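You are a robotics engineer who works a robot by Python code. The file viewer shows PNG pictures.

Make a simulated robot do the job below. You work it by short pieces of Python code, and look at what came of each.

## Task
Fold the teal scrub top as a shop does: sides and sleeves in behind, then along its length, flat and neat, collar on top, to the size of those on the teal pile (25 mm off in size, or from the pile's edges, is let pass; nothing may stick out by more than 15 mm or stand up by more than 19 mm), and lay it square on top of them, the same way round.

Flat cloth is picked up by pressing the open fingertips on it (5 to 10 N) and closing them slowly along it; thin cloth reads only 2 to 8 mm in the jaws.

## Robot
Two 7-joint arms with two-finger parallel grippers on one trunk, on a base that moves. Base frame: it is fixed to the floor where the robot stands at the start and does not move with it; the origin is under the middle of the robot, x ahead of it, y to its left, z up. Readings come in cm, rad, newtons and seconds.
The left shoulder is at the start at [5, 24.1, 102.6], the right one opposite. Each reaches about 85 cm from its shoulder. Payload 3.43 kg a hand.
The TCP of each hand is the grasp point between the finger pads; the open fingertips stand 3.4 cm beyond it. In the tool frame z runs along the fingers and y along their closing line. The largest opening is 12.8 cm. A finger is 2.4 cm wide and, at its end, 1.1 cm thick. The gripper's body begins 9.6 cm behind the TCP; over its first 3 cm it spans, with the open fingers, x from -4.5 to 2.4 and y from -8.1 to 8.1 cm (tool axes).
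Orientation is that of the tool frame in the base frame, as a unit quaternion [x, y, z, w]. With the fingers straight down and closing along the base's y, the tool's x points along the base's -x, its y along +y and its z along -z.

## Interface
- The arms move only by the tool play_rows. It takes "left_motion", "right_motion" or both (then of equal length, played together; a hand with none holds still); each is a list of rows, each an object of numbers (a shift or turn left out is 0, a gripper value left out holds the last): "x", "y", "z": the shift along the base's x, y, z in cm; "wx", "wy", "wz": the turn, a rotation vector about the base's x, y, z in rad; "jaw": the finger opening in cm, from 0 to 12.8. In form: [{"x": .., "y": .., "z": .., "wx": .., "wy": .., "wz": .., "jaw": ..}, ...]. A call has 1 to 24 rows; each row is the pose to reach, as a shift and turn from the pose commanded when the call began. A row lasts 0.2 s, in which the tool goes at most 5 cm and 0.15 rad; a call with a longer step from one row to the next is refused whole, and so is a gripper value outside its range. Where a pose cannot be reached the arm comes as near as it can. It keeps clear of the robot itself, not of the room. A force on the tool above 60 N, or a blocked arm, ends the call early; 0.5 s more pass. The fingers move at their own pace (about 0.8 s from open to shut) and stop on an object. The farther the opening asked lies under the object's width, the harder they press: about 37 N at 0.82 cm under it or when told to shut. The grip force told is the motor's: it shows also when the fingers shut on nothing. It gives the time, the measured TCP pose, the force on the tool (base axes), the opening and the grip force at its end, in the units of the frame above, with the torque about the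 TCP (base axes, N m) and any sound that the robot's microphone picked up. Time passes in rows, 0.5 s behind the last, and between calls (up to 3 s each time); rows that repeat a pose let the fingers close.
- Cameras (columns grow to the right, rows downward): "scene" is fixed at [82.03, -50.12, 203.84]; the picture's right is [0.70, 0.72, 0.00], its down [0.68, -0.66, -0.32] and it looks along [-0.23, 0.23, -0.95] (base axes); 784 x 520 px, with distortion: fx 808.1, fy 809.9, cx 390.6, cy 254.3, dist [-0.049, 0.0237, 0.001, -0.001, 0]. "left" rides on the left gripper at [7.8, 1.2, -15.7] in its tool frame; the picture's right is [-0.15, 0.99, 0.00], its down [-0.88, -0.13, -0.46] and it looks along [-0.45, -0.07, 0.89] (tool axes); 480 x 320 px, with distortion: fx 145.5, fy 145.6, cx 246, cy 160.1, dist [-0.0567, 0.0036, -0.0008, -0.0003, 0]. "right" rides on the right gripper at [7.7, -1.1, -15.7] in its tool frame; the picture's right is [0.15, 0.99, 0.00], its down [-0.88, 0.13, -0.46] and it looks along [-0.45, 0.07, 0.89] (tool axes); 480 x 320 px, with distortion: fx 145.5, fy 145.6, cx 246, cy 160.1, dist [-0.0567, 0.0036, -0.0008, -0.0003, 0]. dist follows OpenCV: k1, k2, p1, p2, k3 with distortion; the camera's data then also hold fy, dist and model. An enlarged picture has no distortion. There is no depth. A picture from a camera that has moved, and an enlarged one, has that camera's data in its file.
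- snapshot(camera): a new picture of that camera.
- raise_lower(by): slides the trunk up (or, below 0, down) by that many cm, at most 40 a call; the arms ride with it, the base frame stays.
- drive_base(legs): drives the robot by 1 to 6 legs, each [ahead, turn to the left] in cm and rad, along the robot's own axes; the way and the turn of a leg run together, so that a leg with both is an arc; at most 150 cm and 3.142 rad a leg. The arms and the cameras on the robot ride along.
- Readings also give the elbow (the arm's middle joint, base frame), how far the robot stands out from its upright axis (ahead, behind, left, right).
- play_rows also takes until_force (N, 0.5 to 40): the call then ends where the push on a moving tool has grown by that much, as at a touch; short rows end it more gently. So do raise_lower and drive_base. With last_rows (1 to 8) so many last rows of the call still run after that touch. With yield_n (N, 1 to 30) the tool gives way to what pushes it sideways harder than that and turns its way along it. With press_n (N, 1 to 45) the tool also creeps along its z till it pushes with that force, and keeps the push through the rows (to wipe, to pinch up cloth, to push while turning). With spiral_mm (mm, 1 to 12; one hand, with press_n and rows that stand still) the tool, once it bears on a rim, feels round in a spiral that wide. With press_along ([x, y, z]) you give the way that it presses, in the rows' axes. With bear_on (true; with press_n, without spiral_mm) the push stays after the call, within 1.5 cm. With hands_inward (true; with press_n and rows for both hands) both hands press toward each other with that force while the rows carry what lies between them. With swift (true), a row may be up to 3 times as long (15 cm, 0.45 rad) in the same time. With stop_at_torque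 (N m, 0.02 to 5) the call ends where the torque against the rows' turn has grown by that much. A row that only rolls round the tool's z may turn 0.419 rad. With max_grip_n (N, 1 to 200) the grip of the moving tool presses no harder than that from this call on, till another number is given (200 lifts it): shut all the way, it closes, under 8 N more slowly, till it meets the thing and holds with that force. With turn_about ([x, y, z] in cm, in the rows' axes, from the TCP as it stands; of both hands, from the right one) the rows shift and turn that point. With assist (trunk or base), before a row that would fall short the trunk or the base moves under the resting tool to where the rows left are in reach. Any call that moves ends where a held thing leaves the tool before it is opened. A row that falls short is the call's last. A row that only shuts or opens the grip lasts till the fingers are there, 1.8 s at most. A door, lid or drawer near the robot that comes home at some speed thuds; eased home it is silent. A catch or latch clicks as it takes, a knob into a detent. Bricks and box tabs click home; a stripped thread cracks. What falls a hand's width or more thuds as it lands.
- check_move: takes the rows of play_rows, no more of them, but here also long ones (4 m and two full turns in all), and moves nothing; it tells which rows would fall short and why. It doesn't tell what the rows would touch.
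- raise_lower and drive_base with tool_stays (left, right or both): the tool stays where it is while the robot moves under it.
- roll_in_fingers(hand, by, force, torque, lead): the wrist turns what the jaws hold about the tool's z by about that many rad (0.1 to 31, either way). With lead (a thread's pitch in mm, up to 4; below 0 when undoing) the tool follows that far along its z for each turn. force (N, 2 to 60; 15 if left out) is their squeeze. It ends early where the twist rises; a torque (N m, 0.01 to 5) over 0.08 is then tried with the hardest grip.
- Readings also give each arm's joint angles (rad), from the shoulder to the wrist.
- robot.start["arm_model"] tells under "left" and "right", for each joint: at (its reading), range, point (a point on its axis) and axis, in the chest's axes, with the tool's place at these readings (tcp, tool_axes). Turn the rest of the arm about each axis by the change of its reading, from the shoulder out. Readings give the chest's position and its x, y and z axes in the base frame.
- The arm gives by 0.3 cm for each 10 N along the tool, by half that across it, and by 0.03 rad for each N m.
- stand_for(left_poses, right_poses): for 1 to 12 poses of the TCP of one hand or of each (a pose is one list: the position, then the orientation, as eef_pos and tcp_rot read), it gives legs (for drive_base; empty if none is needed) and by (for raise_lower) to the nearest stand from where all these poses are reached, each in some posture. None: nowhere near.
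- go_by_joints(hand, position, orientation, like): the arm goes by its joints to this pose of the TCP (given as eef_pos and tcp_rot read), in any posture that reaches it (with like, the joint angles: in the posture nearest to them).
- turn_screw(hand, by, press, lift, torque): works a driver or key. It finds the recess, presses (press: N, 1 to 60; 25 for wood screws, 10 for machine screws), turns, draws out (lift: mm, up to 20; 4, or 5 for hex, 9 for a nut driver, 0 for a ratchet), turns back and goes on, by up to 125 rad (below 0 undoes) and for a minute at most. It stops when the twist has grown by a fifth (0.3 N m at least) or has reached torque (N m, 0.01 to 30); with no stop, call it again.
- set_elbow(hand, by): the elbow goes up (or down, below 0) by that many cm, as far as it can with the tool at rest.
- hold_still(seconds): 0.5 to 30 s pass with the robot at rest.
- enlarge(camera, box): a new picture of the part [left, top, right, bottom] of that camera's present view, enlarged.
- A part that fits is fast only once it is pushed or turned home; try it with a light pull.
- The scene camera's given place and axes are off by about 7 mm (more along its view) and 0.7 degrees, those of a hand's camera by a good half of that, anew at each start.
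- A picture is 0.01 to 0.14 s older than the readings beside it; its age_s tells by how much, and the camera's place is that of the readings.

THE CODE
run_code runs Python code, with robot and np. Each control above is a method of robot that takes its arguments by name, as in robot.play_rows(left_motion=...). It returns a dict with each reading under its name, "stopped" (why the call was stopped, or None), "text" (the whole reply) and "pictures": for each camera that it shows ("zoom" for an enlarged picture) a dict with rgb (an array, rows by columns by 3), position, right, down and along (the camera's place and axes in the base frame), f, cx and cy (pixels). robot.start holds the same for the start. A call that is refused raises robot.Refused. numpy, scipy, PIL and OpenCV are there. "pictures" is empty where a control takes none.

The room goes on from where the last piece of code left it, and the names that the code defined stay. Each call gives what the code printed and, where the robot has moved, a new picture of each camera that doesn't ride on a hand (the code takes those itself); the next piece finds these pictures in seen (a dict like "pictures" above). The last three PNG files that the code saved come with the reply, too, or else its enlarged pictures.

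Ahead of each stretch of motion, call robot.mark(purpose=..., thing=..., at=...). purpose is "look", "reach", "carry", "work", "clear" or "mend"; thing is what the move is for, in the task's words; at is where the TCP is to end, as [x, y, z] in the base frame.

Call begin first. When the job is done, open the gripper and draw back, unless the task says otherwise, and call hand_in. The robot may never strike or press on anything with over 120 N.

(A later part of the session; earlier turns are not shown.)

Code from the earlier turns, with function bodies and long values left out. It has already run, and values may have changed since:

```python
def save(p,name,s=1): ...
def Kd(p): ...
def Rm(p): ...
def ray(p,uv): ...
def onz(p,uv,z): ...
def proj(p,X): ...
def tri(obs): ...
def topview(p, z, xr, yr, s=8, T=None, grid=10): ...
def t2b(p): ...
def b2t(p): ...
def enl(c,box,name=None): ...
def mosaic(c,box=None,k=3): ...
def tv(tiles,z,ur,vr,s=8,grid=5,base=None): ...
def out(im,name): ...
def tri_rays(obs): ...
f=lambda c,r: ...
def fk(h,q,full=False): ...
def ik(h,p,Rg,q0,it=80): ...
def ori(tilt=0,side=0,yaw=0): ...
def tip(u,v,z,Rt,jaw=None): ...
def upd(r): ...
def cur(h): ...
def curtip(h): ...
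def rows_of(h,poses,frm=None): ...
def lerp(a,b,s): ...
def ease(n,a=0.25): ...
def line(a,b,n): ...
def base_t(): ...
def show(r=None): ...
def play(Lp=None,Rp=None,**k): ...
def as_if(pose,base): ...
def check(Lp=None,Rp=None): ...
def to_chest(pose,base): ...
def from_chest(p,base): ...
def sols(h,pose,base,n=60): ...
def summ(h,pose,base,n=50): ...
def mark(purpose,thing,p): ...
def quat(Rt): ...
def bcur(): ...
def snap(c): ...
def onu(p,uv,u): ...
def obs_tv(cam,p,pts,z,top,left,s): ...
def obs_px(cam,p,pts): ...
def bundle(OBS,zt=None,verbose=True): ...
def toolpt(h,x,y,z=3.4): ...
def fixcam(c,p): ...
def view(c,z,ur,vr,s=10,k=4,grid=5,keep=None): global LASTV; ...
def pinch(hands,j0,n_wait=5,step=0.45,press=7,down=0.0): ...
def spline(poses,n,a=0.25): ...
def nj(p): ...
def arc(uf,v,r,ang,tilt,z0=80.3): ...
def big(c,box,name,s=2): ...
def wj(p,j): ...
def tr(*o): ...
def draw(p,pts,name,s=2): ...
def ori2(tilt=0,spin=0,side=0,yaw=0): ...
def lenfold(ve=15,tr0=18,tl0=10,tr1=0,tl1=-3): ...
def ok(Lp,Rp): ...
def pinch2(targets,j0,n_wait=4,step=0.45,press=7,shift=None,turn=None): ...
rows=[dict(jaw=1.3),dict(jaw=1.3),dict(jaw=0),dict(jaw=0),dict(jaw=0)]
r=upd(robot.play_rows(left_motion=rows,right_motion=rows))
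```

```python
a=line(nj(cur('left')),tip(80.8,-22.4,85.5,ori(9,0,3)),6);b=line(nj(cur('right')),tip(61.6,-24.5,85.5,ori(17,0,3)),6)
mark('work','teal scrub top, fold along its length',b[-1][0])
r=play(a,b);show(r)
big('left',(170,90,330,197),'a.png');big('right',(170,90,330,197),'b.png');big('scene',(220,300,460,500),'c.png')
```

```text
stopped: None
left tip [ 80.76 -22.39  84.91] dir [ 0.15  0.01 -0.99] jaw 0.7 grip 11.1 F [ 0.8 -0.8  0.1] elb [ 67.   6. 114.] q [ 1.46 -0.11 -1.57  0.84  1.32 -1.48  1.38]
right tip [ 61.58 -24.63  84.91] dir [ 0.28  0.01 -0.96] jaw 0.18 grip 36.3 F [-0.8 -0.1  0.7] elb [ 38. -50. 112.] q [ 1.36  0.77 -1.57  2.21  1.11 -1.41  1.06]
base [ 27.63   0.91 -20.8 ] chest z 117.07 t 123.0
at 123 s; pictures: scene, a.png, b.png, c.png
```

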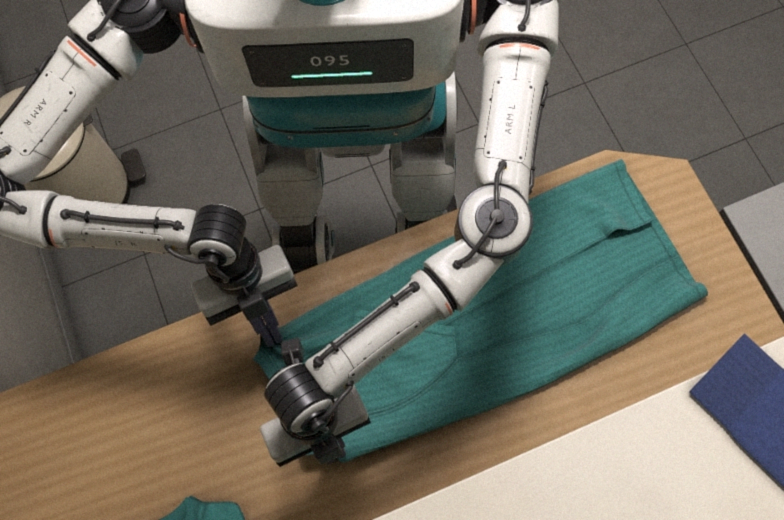

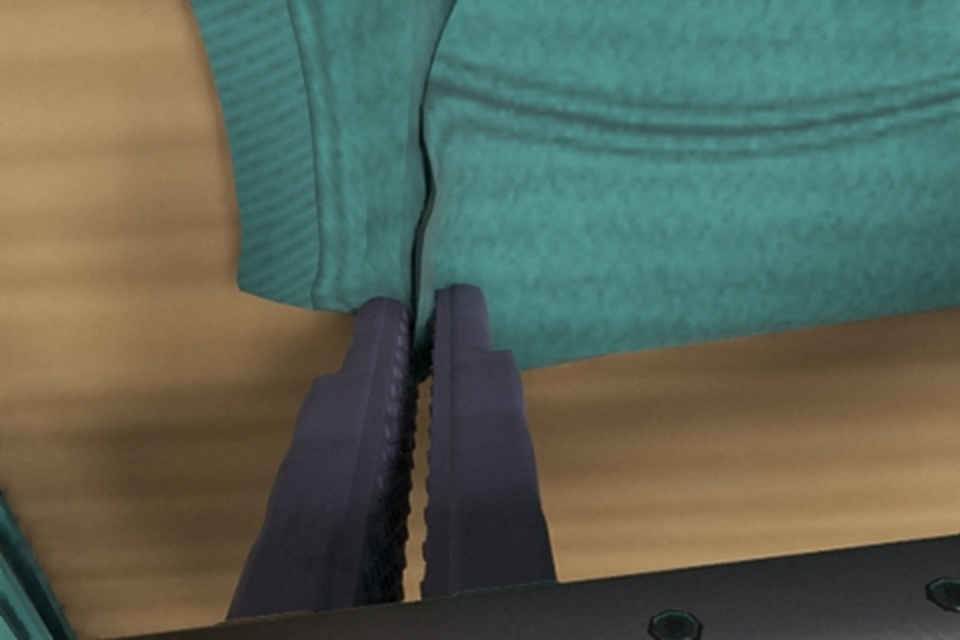

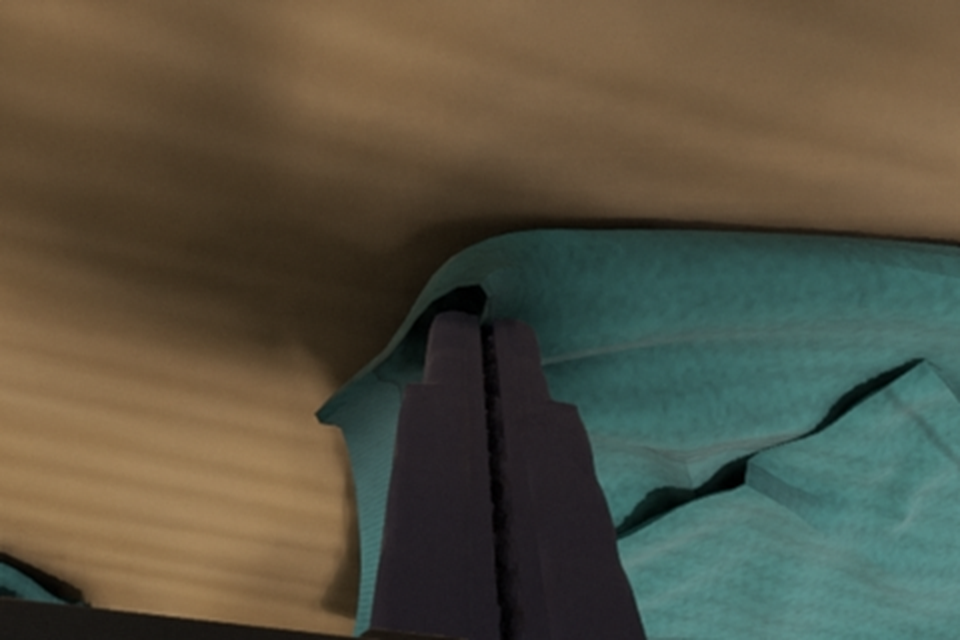

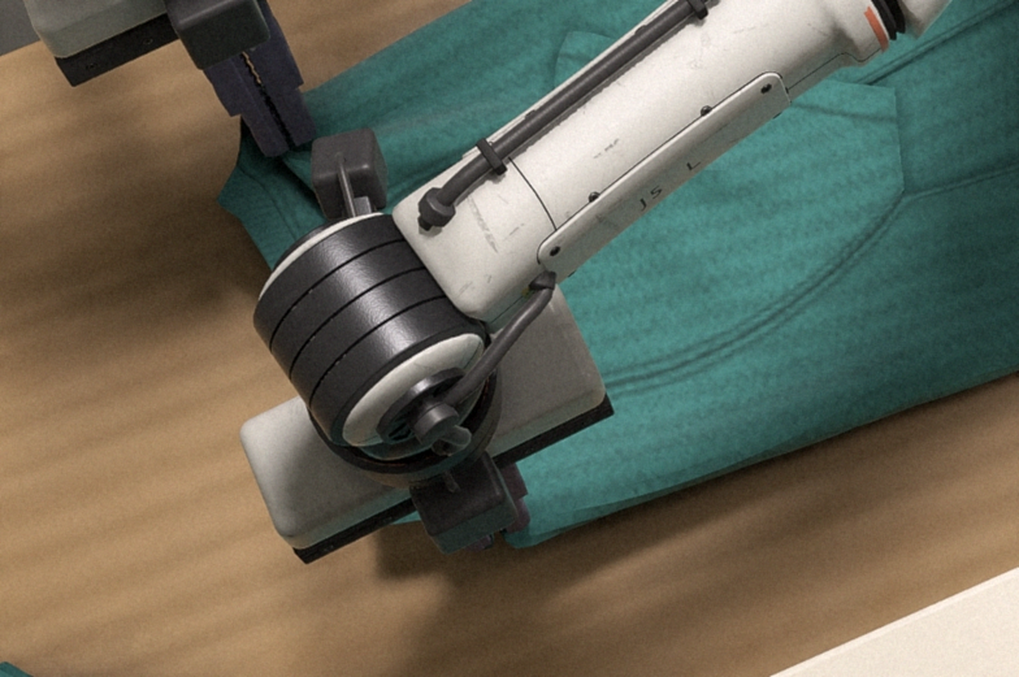

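```python
a=spline([nj(cur('left')),tip(80.5,-23,97,ori(7,-15,3)),tip(80.2,-23.3,109.5,ori(4,-33,2))],14);b=spline([nj(cur('right')),tip(61.1,-24.6,97,ori(15,-15,3)),tip(60.7,-24.6,109.8,ori(12,-33,2))],14)
c=check(a,b)
if 'every row' in c['text']:
    mark('work','teal scrub top, fold along its length',b[-1][0])
    r=play(a,b);show(r)
    save(snap('left'),'a.png',2.5);save(snap('right'),'b.png',2.5)
    out(view('scene',80.8,(46,92),(-35,48),15),'c.png')
```

```text
every row is in reach
stopped: None
left tip [ 80.17 -23.32 109.46] dir [ 0.08 -0.54 -0.84] jaw 0.66 grip 9.5 F [-0.8  0.3 -3.8] elb [ 71.  18. 120.] q [ 1.65  0.3  -1.19  1.34  1.56 -1.4   1.47]
right tip [ 60.7  -24.63 109.76] dir [ 0.23 -0.53 -0.82] jaw 0.18 grip 36.9 F [-0.8  0.4 -0.6] elb [ 43. -38. 137.] q [ 2.3   0.28 -1.74  1.99  1.82 -1.81  1.11]
base [ 27.63   0.92 -20.8 ] chest z 116.98 t 126.7
at 127 s; pictures: scene, a.png, b.png, c.png
```

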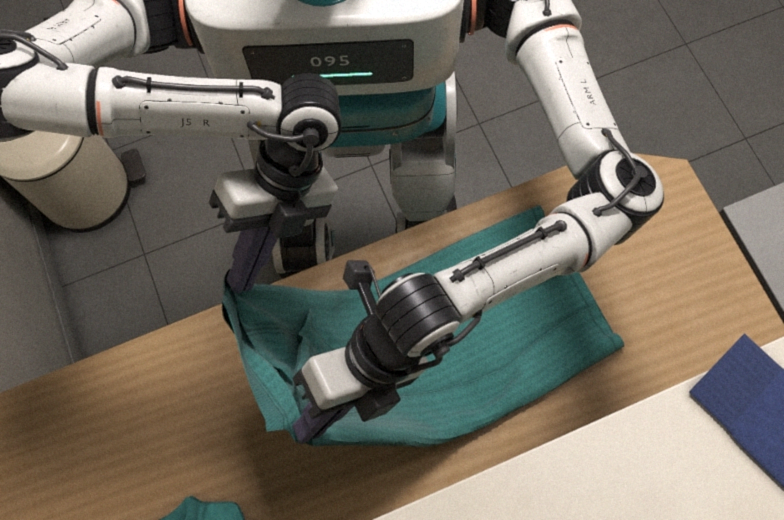

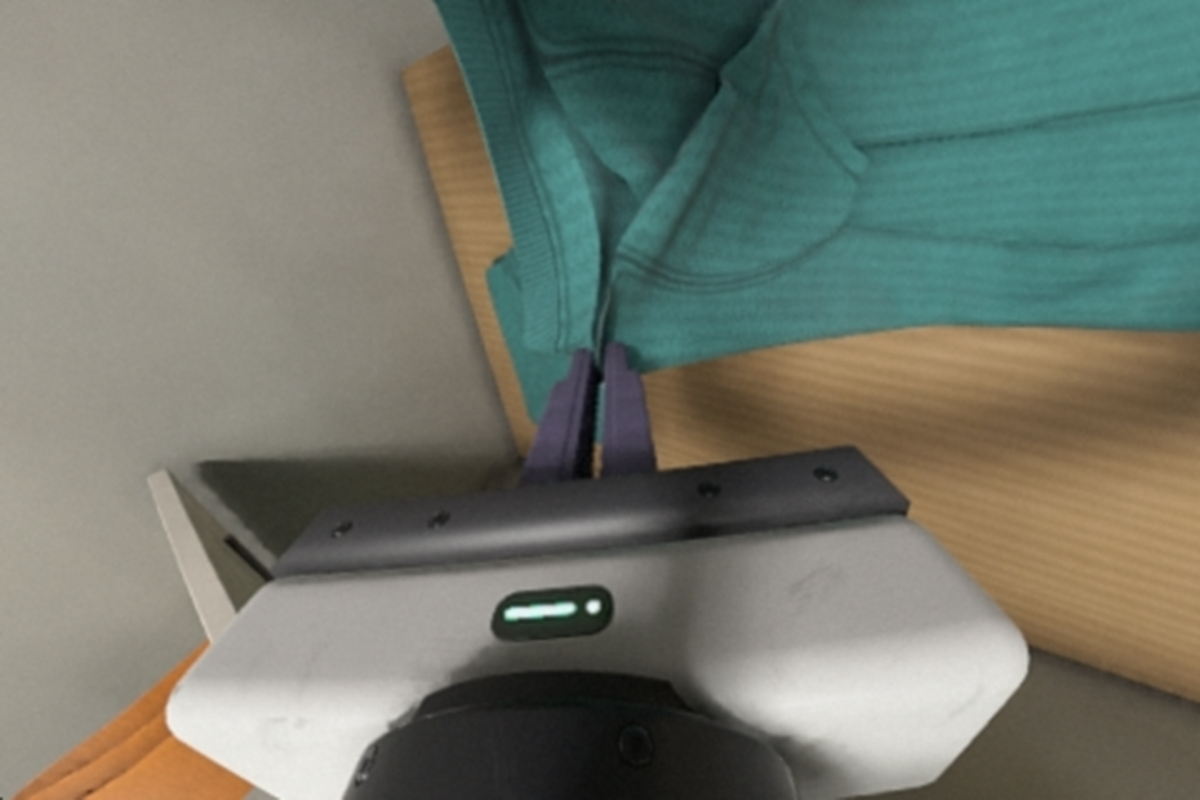

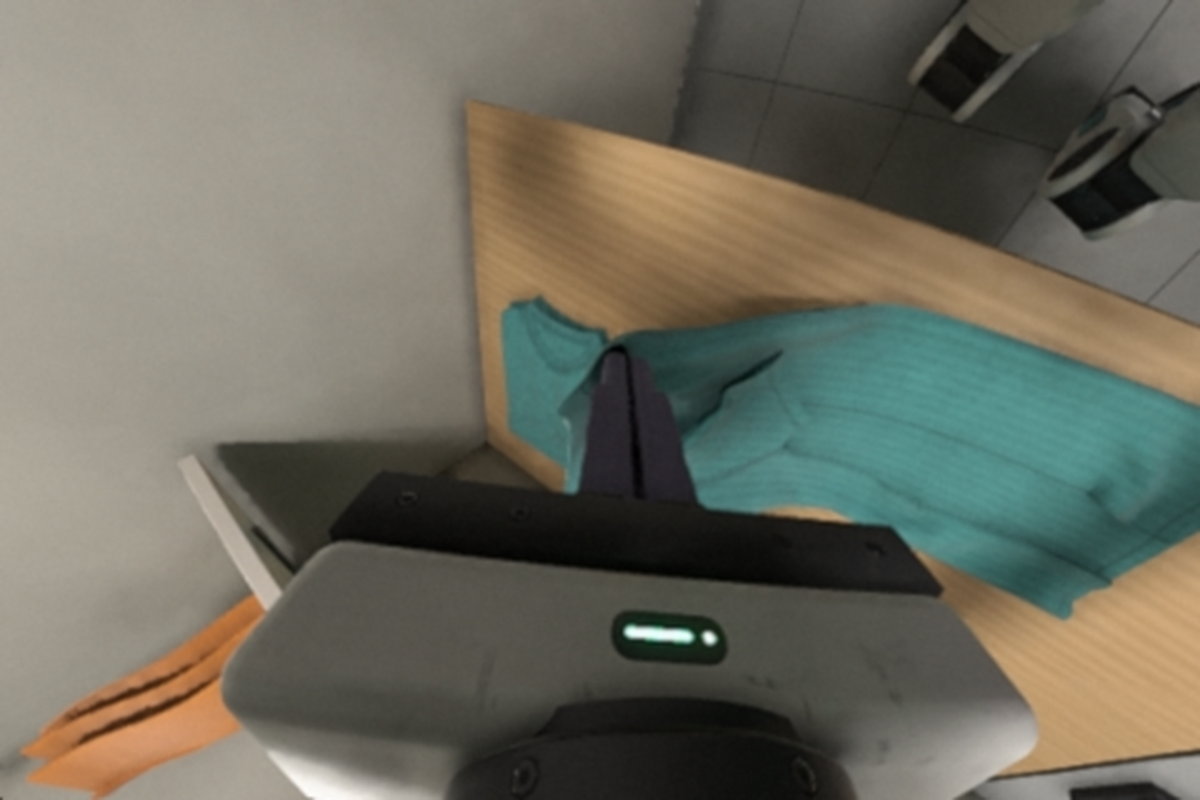

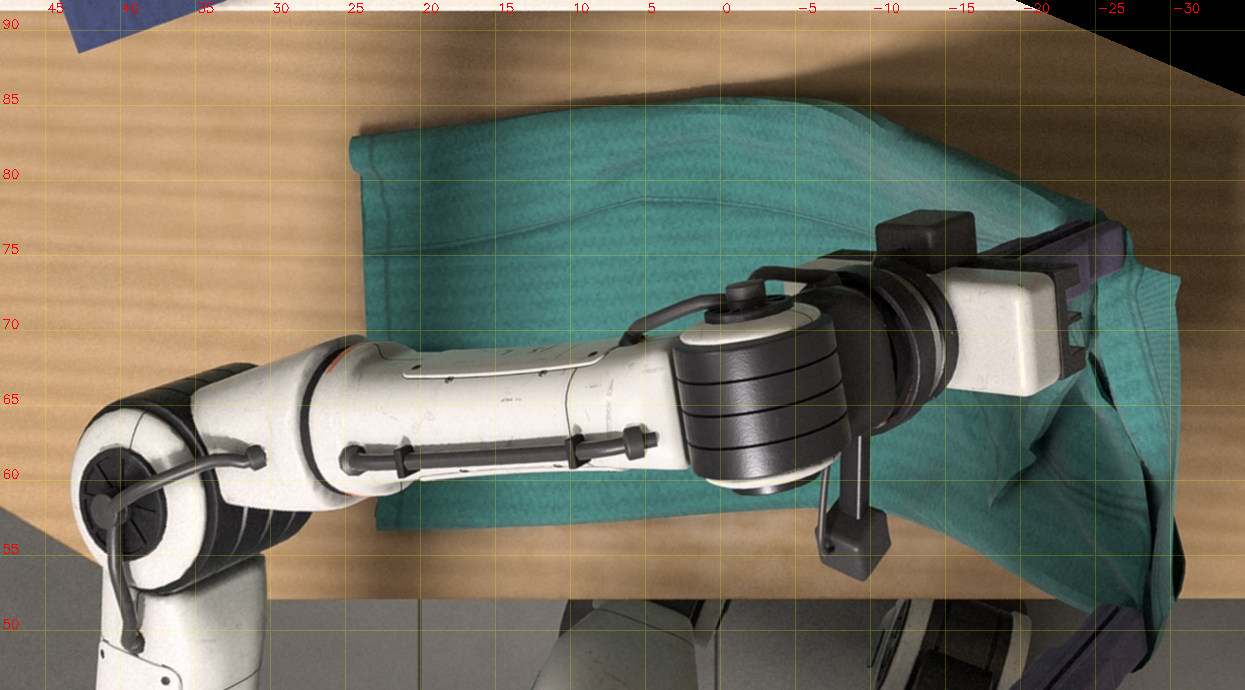

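```python
def rest(ve=18,tr1=0,tl1=-3):
    Rr=[tip(61.4,-9.7,108.3,ori(8,-30,3)),tip(60.8,ve-14,97,ori(4,-20,3)),tip(60,ve,83,ori(tr1,-10,3)),tip(59.6,ve+9,82,ori(tr1,0,3))]
    Ll=[tip(81.1,-8.4,108.0,ori(2,-30,3)),tip(80.5,ve-13,97,ori(0,-20,3)),tip(79.7,ve+1,83,ori(tl1,-10,3)),tip(79.3,ve+10,82,ori(tl1,0,3))]
    return Ll,Rr
Ll,Rr=rest();b=base_t()
for h1 in (8,12,16,20):
    f_=lambda X:[X[0],as_if(X[0],(b[0],b[1],(b[2]+h1)/2,0))]+[as_if(p,(b[0],b[1],h1,0)) for p in X]
    print(h1,ok(f_(Ll),f_(Rr)))
```

```text
8 r:row 5, 6 (row 5: the arm would meet the robot's body; short by 1.1
12 r:row 6 (row 6: the arm would meet the robot's body; short by 5.0
16 l:row 3 (row 3: the arm would meet the robot's body; short by 0.5
20 l:row 3, 4 (row 3: the arm would meet the robot's body; short by 3.7
at 127 s; pictures: scene
```

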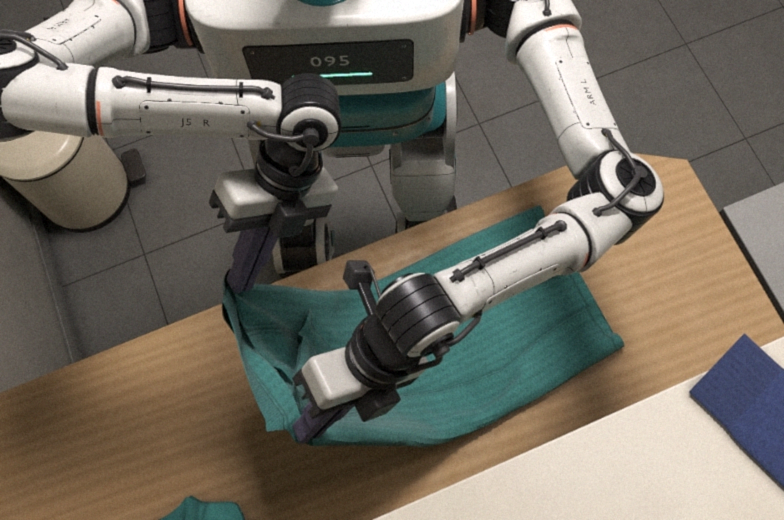

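```python
for vt,sd in [(-9,-38),(-6,-33),(-4,-30),(-3,-33)]:
  for h1 in (17,20):
    Ll,Rr=rest();z=108-max(0,vt+9)*0.85
    Lt=tip(81,vt+0.6,z,ori(2,sd,3));Rt_=tip(61.3,vt-0.7,z+0.3,ori(8,sd,3))
    f_=lambda X,T:[X[0],T,as_if(T,(b[0],b[1],(b[2]+h1)/2,0))]+[as_if(p,(b[0],b[1],h1,0)) for p in [T]+X[1:]]
    print(vt,sd,h1,ok(f_(Ll,Lt),f_(Rr,Rt_)))
```

```text
-9 -38 17 r:row 2 (row 2: the arm would meet the robot's body; short by 0.3
-9 -38 20 l:row 4 (row 4: the arm would meet the robot's body; short by 0.7;r:row 2 (row 2: the arm would meet the robot's body; short by 0.3
-6 -33 17 r:row 2 (row 2: the arm would meet the robot's body; short by 2.8
-6 -33 20 r:row 2 (row 2: the arm would meet the robot's body; short by 2.8
-4 -30 17 r:row 2 (row 2: the arm would meet the robot's body; short by 4.2
-4 -30 20 r:row 2 (row 2: the arm would meet the robot's body; short by 4.2
-3 -33 17 r:row 2, 3 (row 2: the arm would meet the robot's body; short by 5.0
-3 -33 20 r:row 2, 3 (row 2: the arm would meet the robot's body; short by 5.0
at 127 s; pictures: scene
```

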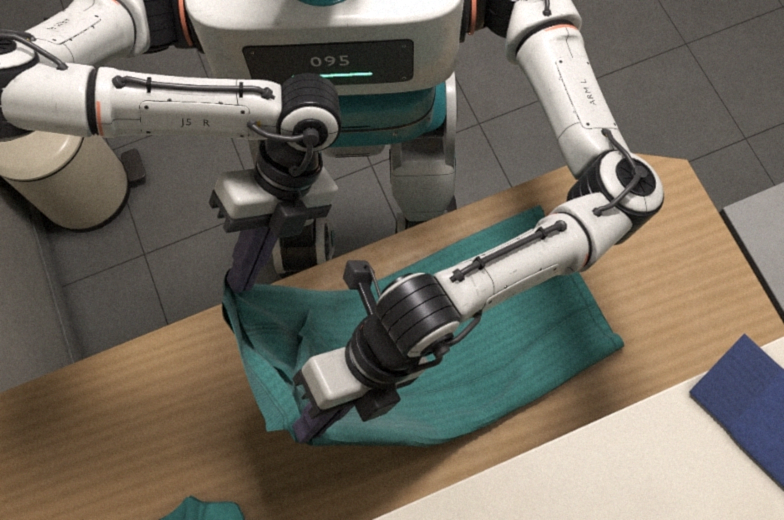

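```python
Ll,Rr=rest();Lt=tip(81.1,-8.4,108.0,ori(3,-42,3));Rt_=tip(61.4,-9.7,108.3,ori(8,-27,3));h1=17
f_=lambda X,T:[T,as_if(T,(b[0],b[1],(b[2]+h1)/2,0))]+[as_if(p,(b[0],b[1],h1,0)) for p in [T]+X[1:]]
s=ok(f_(Ll,Lt),f_(Rr,Rt_));print(s)
if s=='ok':
    r=play(line(nj(cur('left')),Lt,9),line(nj(cur('right')),Rt_,9));show(r)
    if not r['stopped']:
        r=upd(robot.drive_base(legs=[[0,float(np.radians(h1-base_t()[2]))]],tool_stays='both'));show(r)
    save(snap('left'),'a.png',2.5);save(snap('right'),'b.png',2.5)
    out(view('scene',80.8,(46,92),(-35,48),15),'c.png')
```

```text
ok
stopped: None
left tip [ 81.14  -8.43 107.96] dir [ 0.09 -0.66 -0.74] jaw 0.65 grip 9.3 F [-0.6  0.1 -1.9] elb [ 69.  35. 115.] q [ 1.43  0.85 -1.02  1.79  1.68 -1.3   1.35]
right tip [ 61.41  -9.71 108.32] dir [ 0.16 -0.44 -0.88] jaw 0.18 grip 37.0 F [-1.3 -0.9 -1. ] elb [ 47. -26. 137.] q [ 2.3  -0.13 -1.68  1.64  2.01 -1.75  1.2 ]
base [ 27.63   0.91 -20.8 ] chest z 117.06 t 129.6
stopped: None
left tip [ 81.2   -8.07 107.98] dir [ 0.1  -0.66 -0.74] jaw 0.65 grip 10.2 F [-0.7  1.6 -2.2] elb [ 56.  27. 118.] q [ 1.58 -0.19 -1.12  0.88  1.74 -1.35  0.83]
right tip [ 61.46  -9.5  108.28] dir [ 0.16 -0.44 -0.88] jaw 0.18 grip 36.8 F [-1.5  0.9 -1.5] elb [ 62. -27. 138.] q [ 2.42  0.48 -1.85  2.15  2.22 -1.81  1.69]
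base [27.6   1.03 17.48] chest z 116.99 t 136.6
at 137 s; pictures: scene, a.png, b.png, c.png
```

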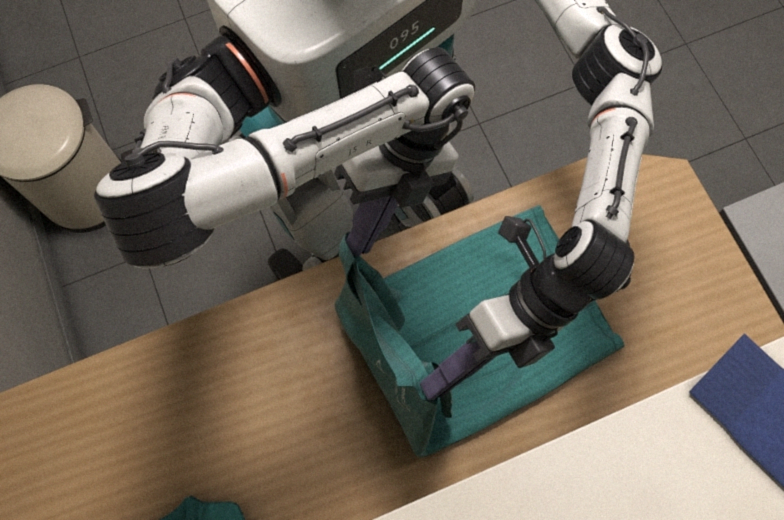

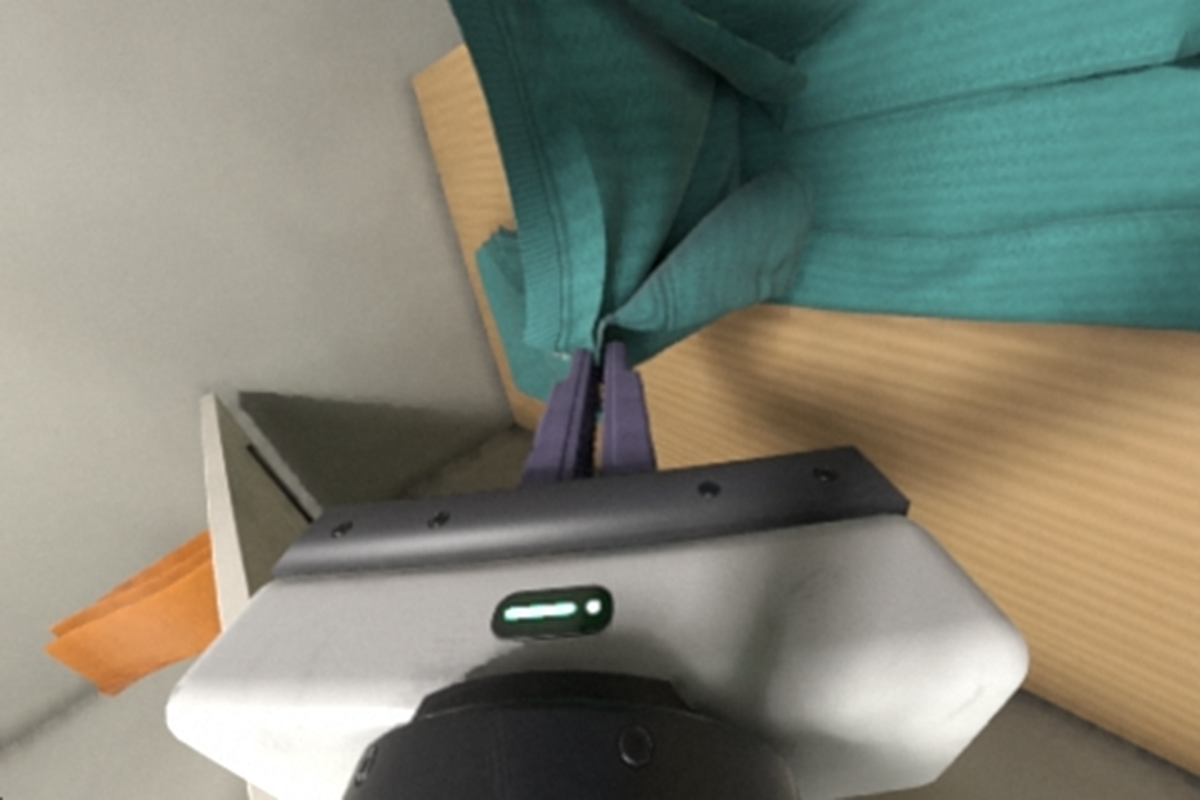

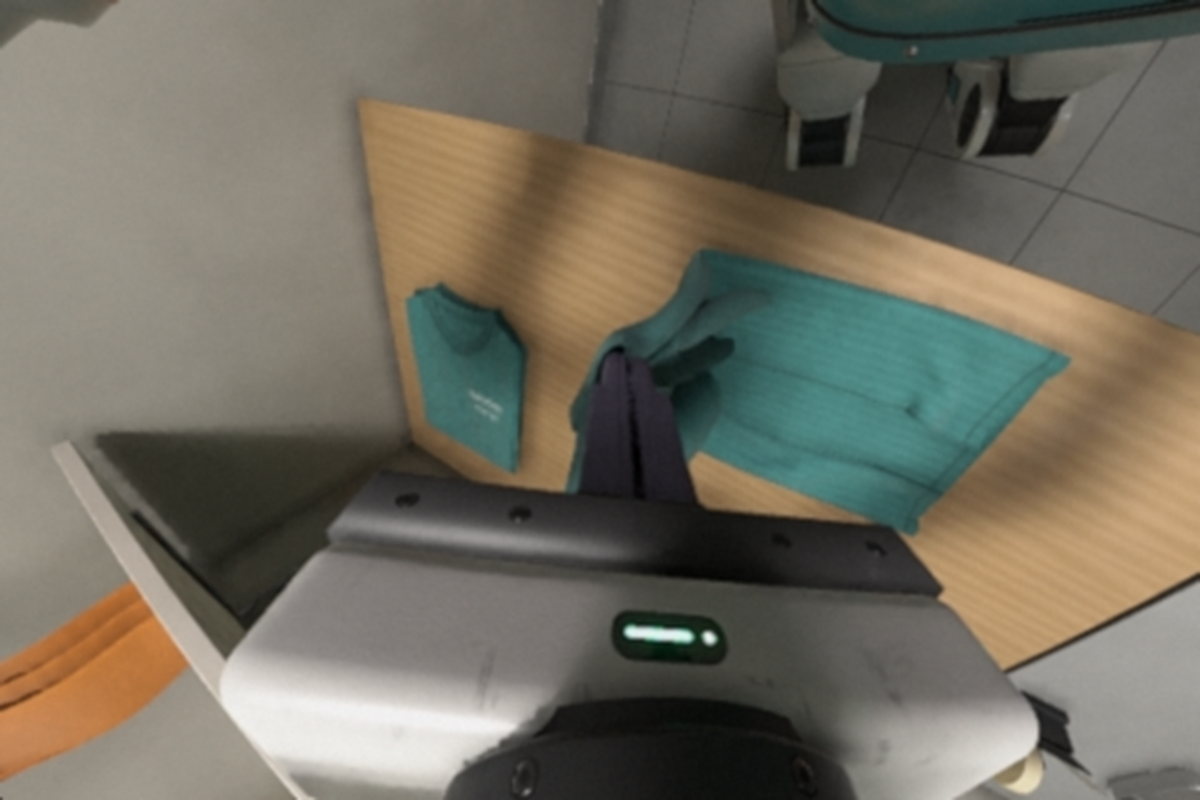

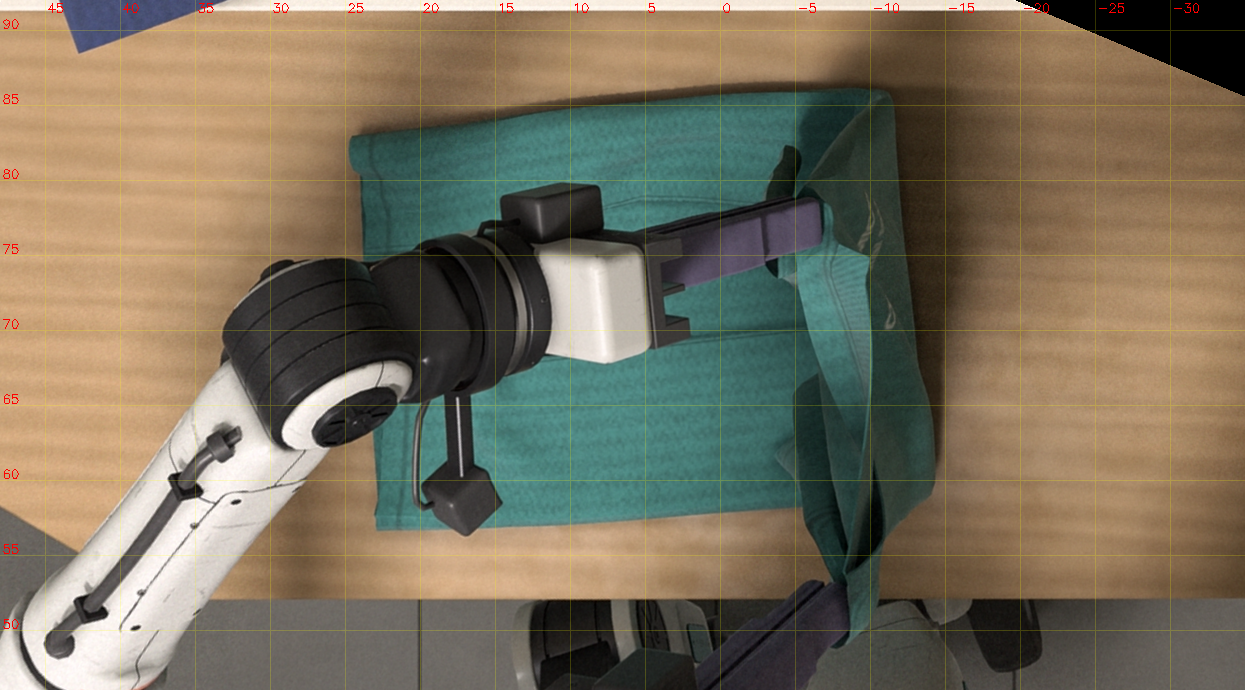

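```python
pa=fixcam('left',big('left',(180,0,380,150),'a.png',2.3));pb=fixcam('right',big('right',(215,85,365,200),'b.png',2.3));pc=fixcam('scene',big('scene',(300,220,540,470),'c.png'))
```

```text
at 137 s; pictures: a.png, b.png, c.png
```

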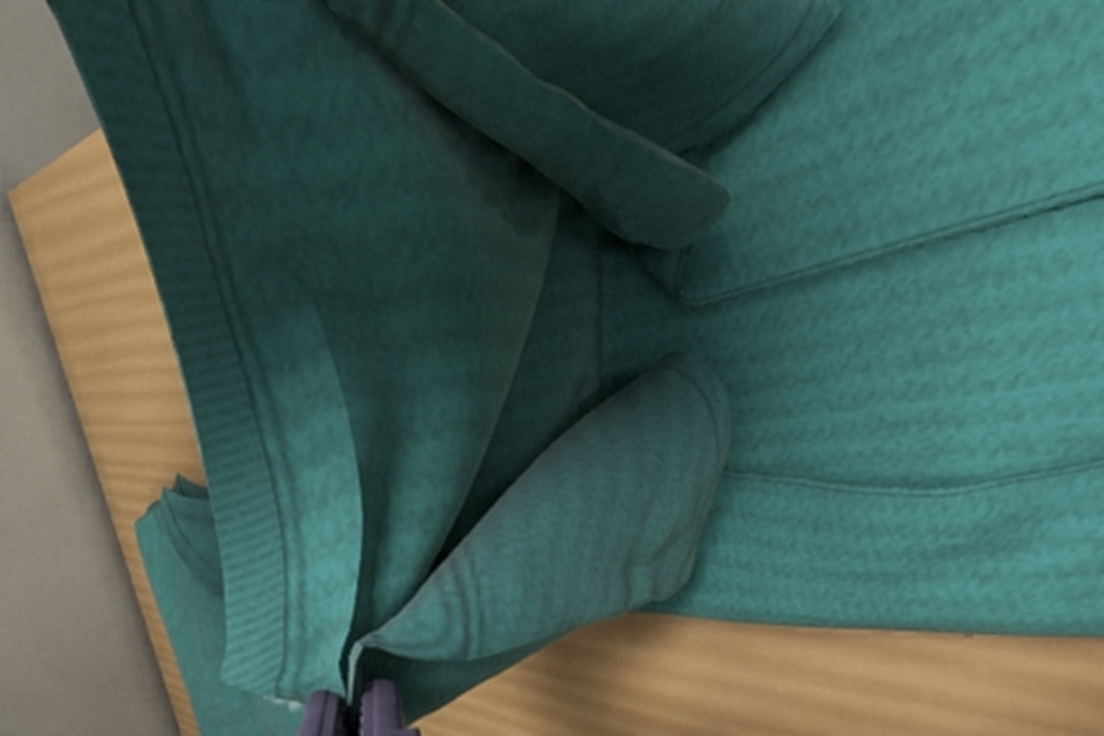

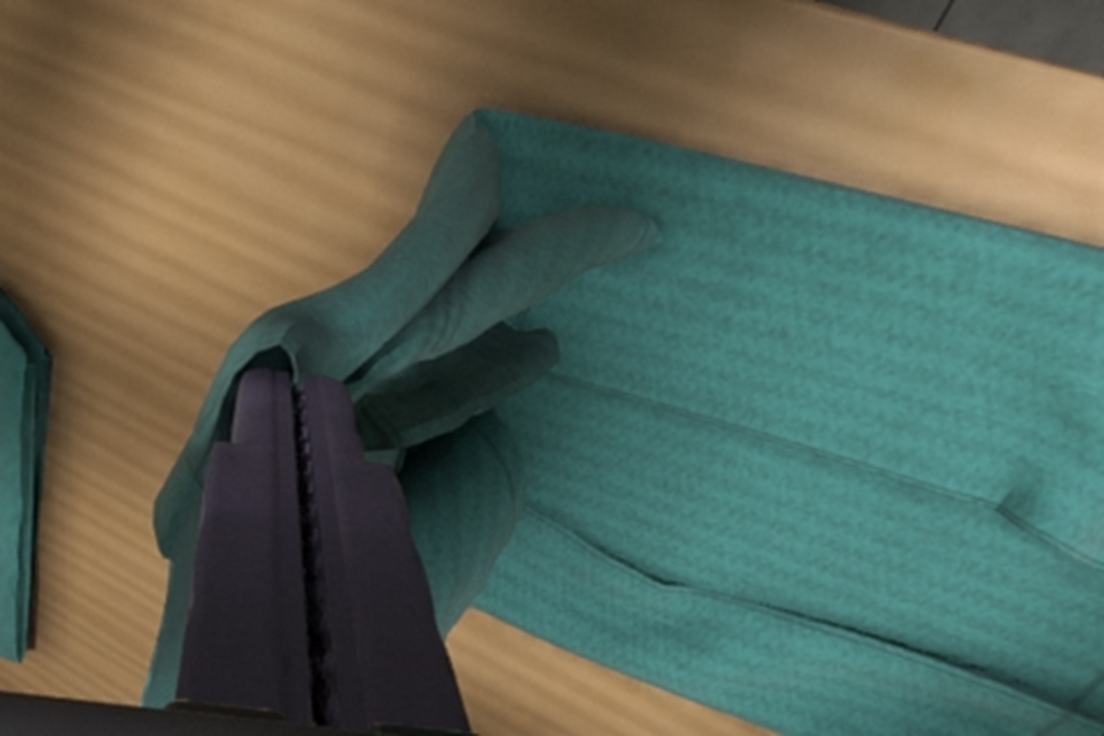

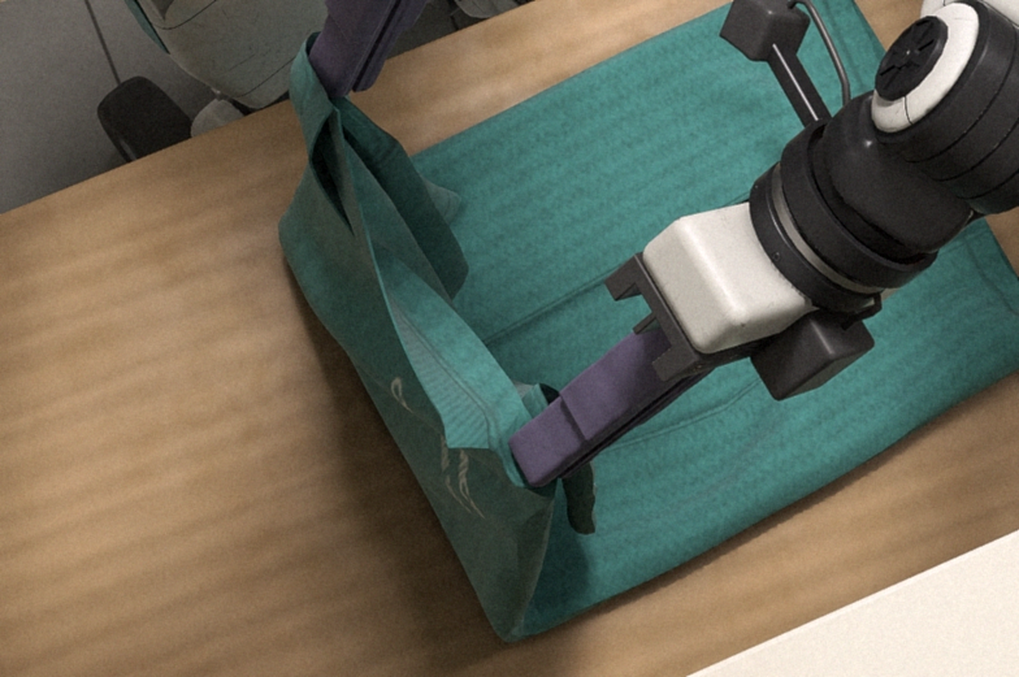

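```python
tr((pa,(837/2.3,12/2.3)),(pb,(660/2.3,235/2.3)),(pc,(462/1.3,200/1.3)))
tr((pa,(728/2.3,200/2.3)),(pb,(557/2.3,345/2.3)),(pc,(468/1.3,270/1.3)))
tr((pa,(680/2.3,597/2.3)),(pc,(590/1.3,533/1.3)))
tr((pa,(690/2.3,355/2.3)),(pb,(490/2.3,412/2.3)),(pc,(540/1.3,385/1.3)))
tr((pa,(224/2.3,683/2.3)),(pc,(447/1.3,448/1.3)))
tr((pb,(160/2.3,555/2.3)),(pc,(355/1.3,233/1.3)))
```

```text
[61.79 -3.7  80.98] [array([0.1, 1.7]), array([0.5, 0.6]), array([-1.8, -1.2])]
[66.93 -5.55 84.99] [array([ 0.1, -1.8]), array([1.7, 1.5]), array([-2.5,  1.8])]
[83.03 -4.92 86.16] [array([-1.4, -1.6]), array([3.7, 1.2])]
[72.91 -6.12 83.53] [array([4.9, 5.2]), array([ 9.5, 10.2]), array([-32.7,  -4.3])]
[ 79.68 -11.72 110.41] [array([-0.2, -0.2]), array([0.4, 0.2])]
[ 68.41 -12.08 107.77] [array([5.4, 5. ]), array([-8.6, -0.4])]
at 137 s; pictures: none, as the robot has not moved
```

```python
a=spline([nj(cur('left')),tip(80.9,1.5,99.5,ori(2,-36,3)),tip(80.6,10,91,ori(0,-28,3)),tip(80.3,17.2,83.3,ori(-2,-20,3))],18)
b=spline([nj(cur('right')),tip(61.0,0.8,100,ori(6,-25,3)),tip(60.6,10,91.3,ori(4,-22,3)),tip(60.3,17.8,83.3,ori(2,-20,3))],18)
c=check(a,b)
if 'every row' in c['text']:
    mark('work','teal scrub top, fold along its length',b[-1][0])
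    r=play(a,b);show(r)
    save(snap('left'),'a.png',2.5);save(snap('right'),'b.png',2.5)
    out(view('scene',81.5,(48,92),(-22,38),20),'c.png')
```

```text
every row is in reach
stopped: None
left tip [80.34 17.17 83.3 ] dir [-0.02 -0.34 -0.94] jaw 0.63 grip 9.2 F [-0.7 -0.3 -0.1] elb [ 53.  37. 110.] q [ 1.32  0.16 -1.35  0.93  1.59 -1.44  0.46]
right tip [60.27 17.77 83.33] dir [ 0.06 -0.34 -0.94] jaw 0.18 grip 37.1 F [0.  0.  0.2] elb [ 64.  -1. 118.] q [ 1.65 -0.31 -1.93  1.24  1.8  -1.58  1.75]
base [27.6   1.03 17.48] chest z 116.81 t 141.8
at 142 s; pictures: scene, a.png, b.png, c.png
```

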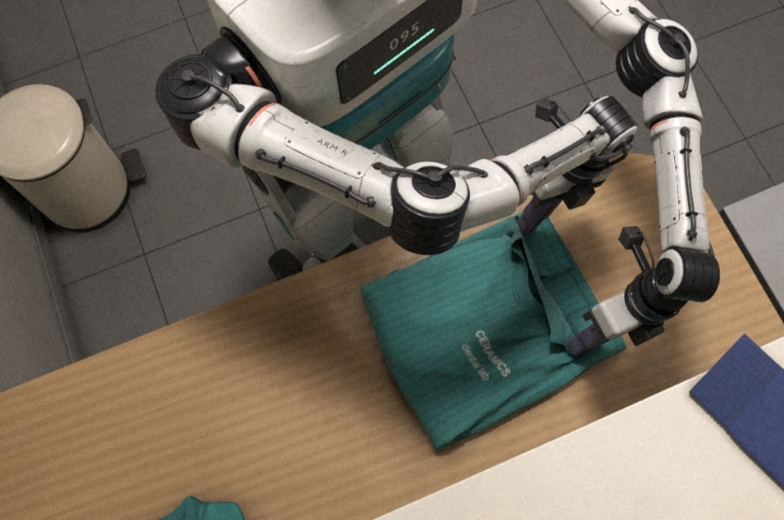

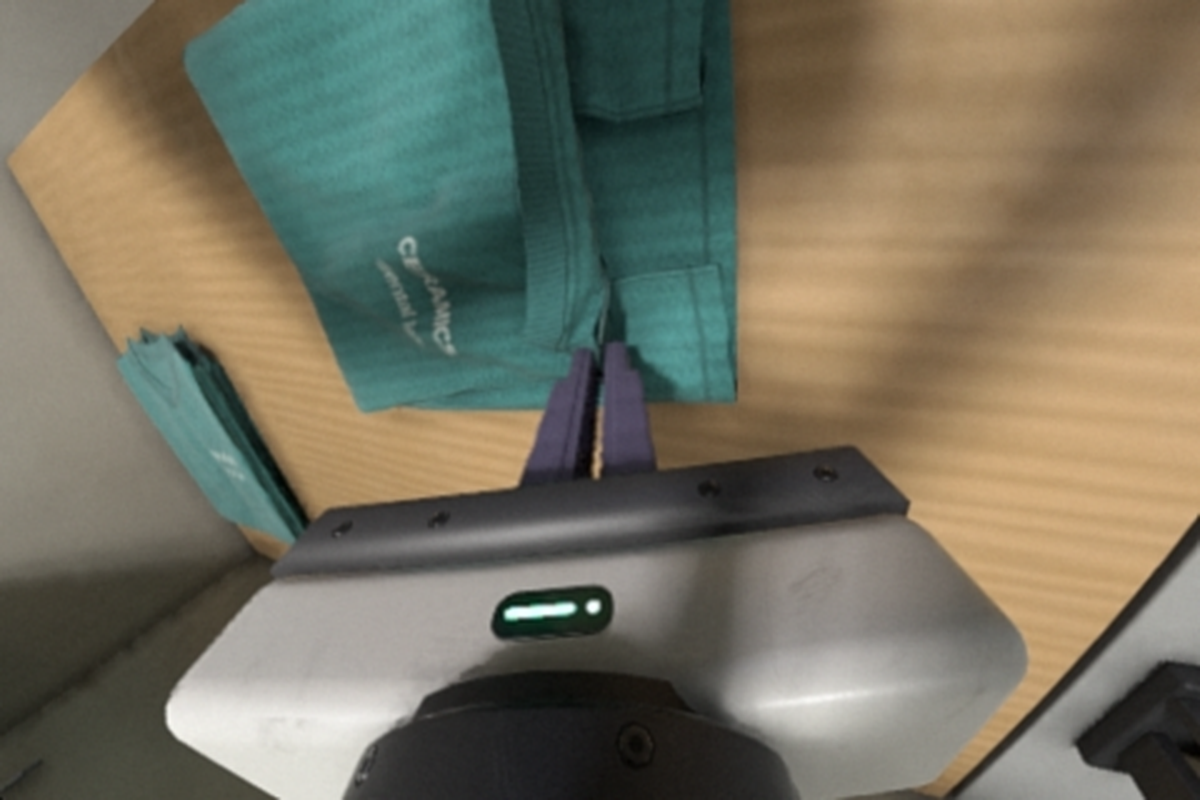

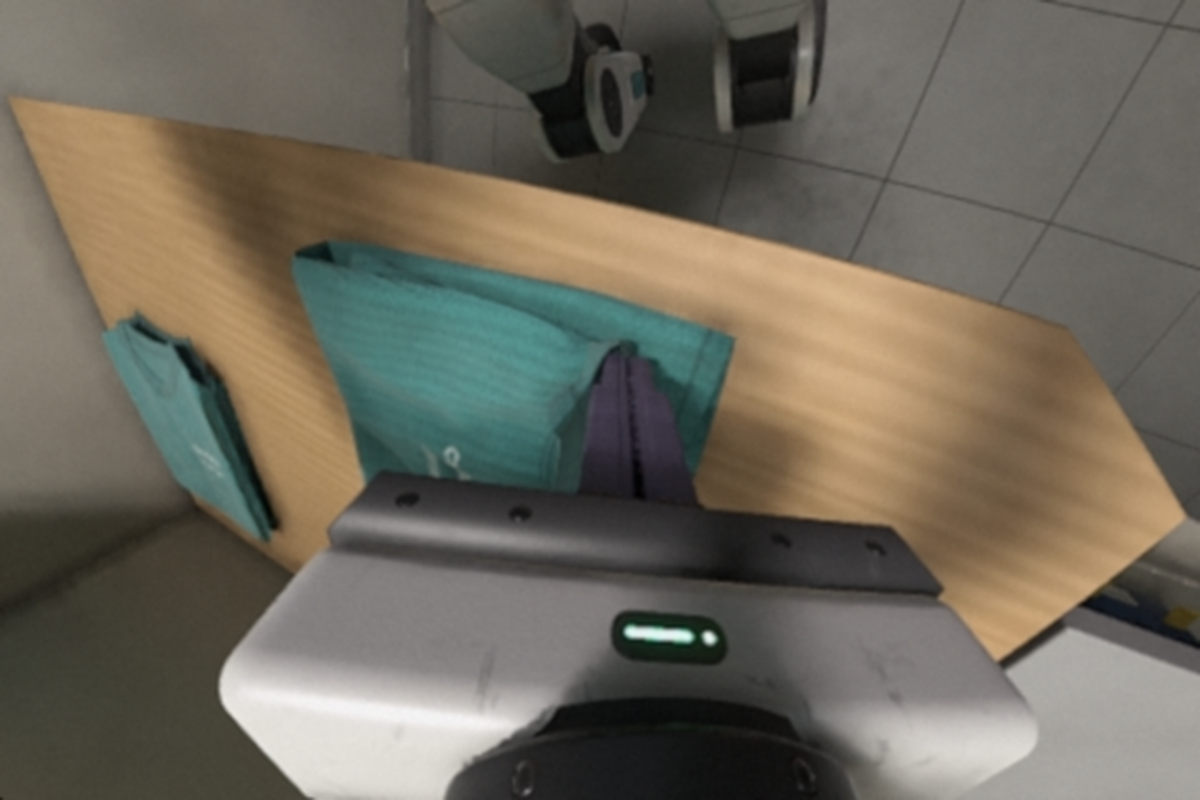

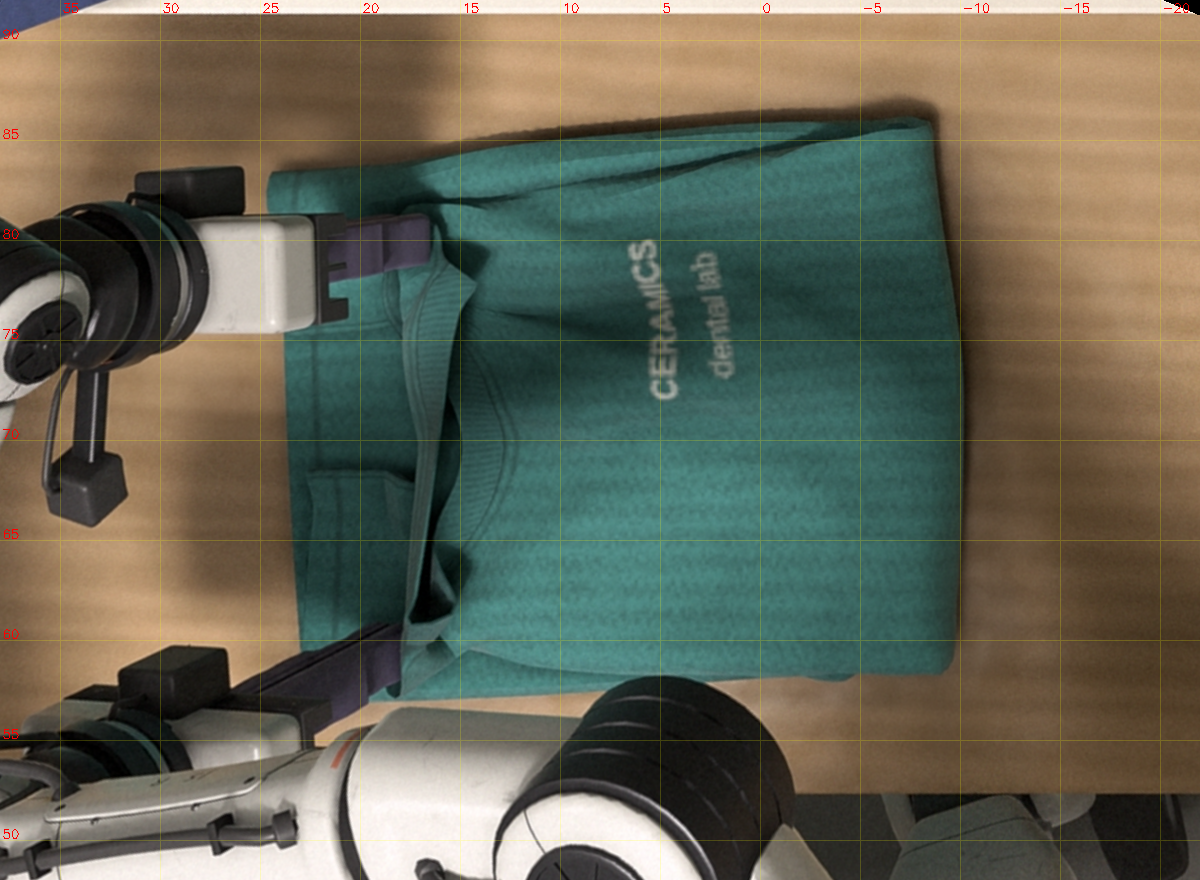

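```python
a=spline([nj(cur('left')),tip(81.0,17.6,89.5,ori(-2,-22,3)),tip(81.5,20.0,87.5,ori(-2,-24,3)),tip(81.3,21.0,82.7,ori(-2,-24,3))],14)
b=spline([nj(cur('right')),tip(59.9,18.2,89.5,ori(2,-20,3)),tip(59.6,20.5,87.5,ori(0,-16,3)),tip(59.7,21.5,82.7,ori(0,-14,3))],14)
c=check(a,b)
if 'every row' in c['text']:
    r=play(a,b);show(r)
    big('left',(150,40,330,180),'a.png');big('right',(110,80,310,200),'b.png')
    out(view('scene',81.5,(48,92),(-22,38),20),'c.png')
```

```text
every row is in reach
stopped: None
left tip [81.3  21.06 82.74] dir [-0.02 -0.41 -0.91] jaw 0.63 grip 9.2 F [-0.4  0.3  0. ] elb [ 52.  38. 109.] q [ 1.3   0.19 -1.31  0.79  1.65 -1.44  0.27]
right tip [59.72 21.55 82.69] dir [ 0.01 -0.24 -0.97] jaw 0.18 grip 36.7 F [-0.5 -0.6  0.9] elb [ 64.  -1. 114.] q [ 1.49 -0.31 -1.75  1.16  1.6  -1.64  1.73]
base [27.6   1.03 17.48] chest z 116.85 t 145.3
at 145 s; pictures: scene, a.png, b.png, c.png
```

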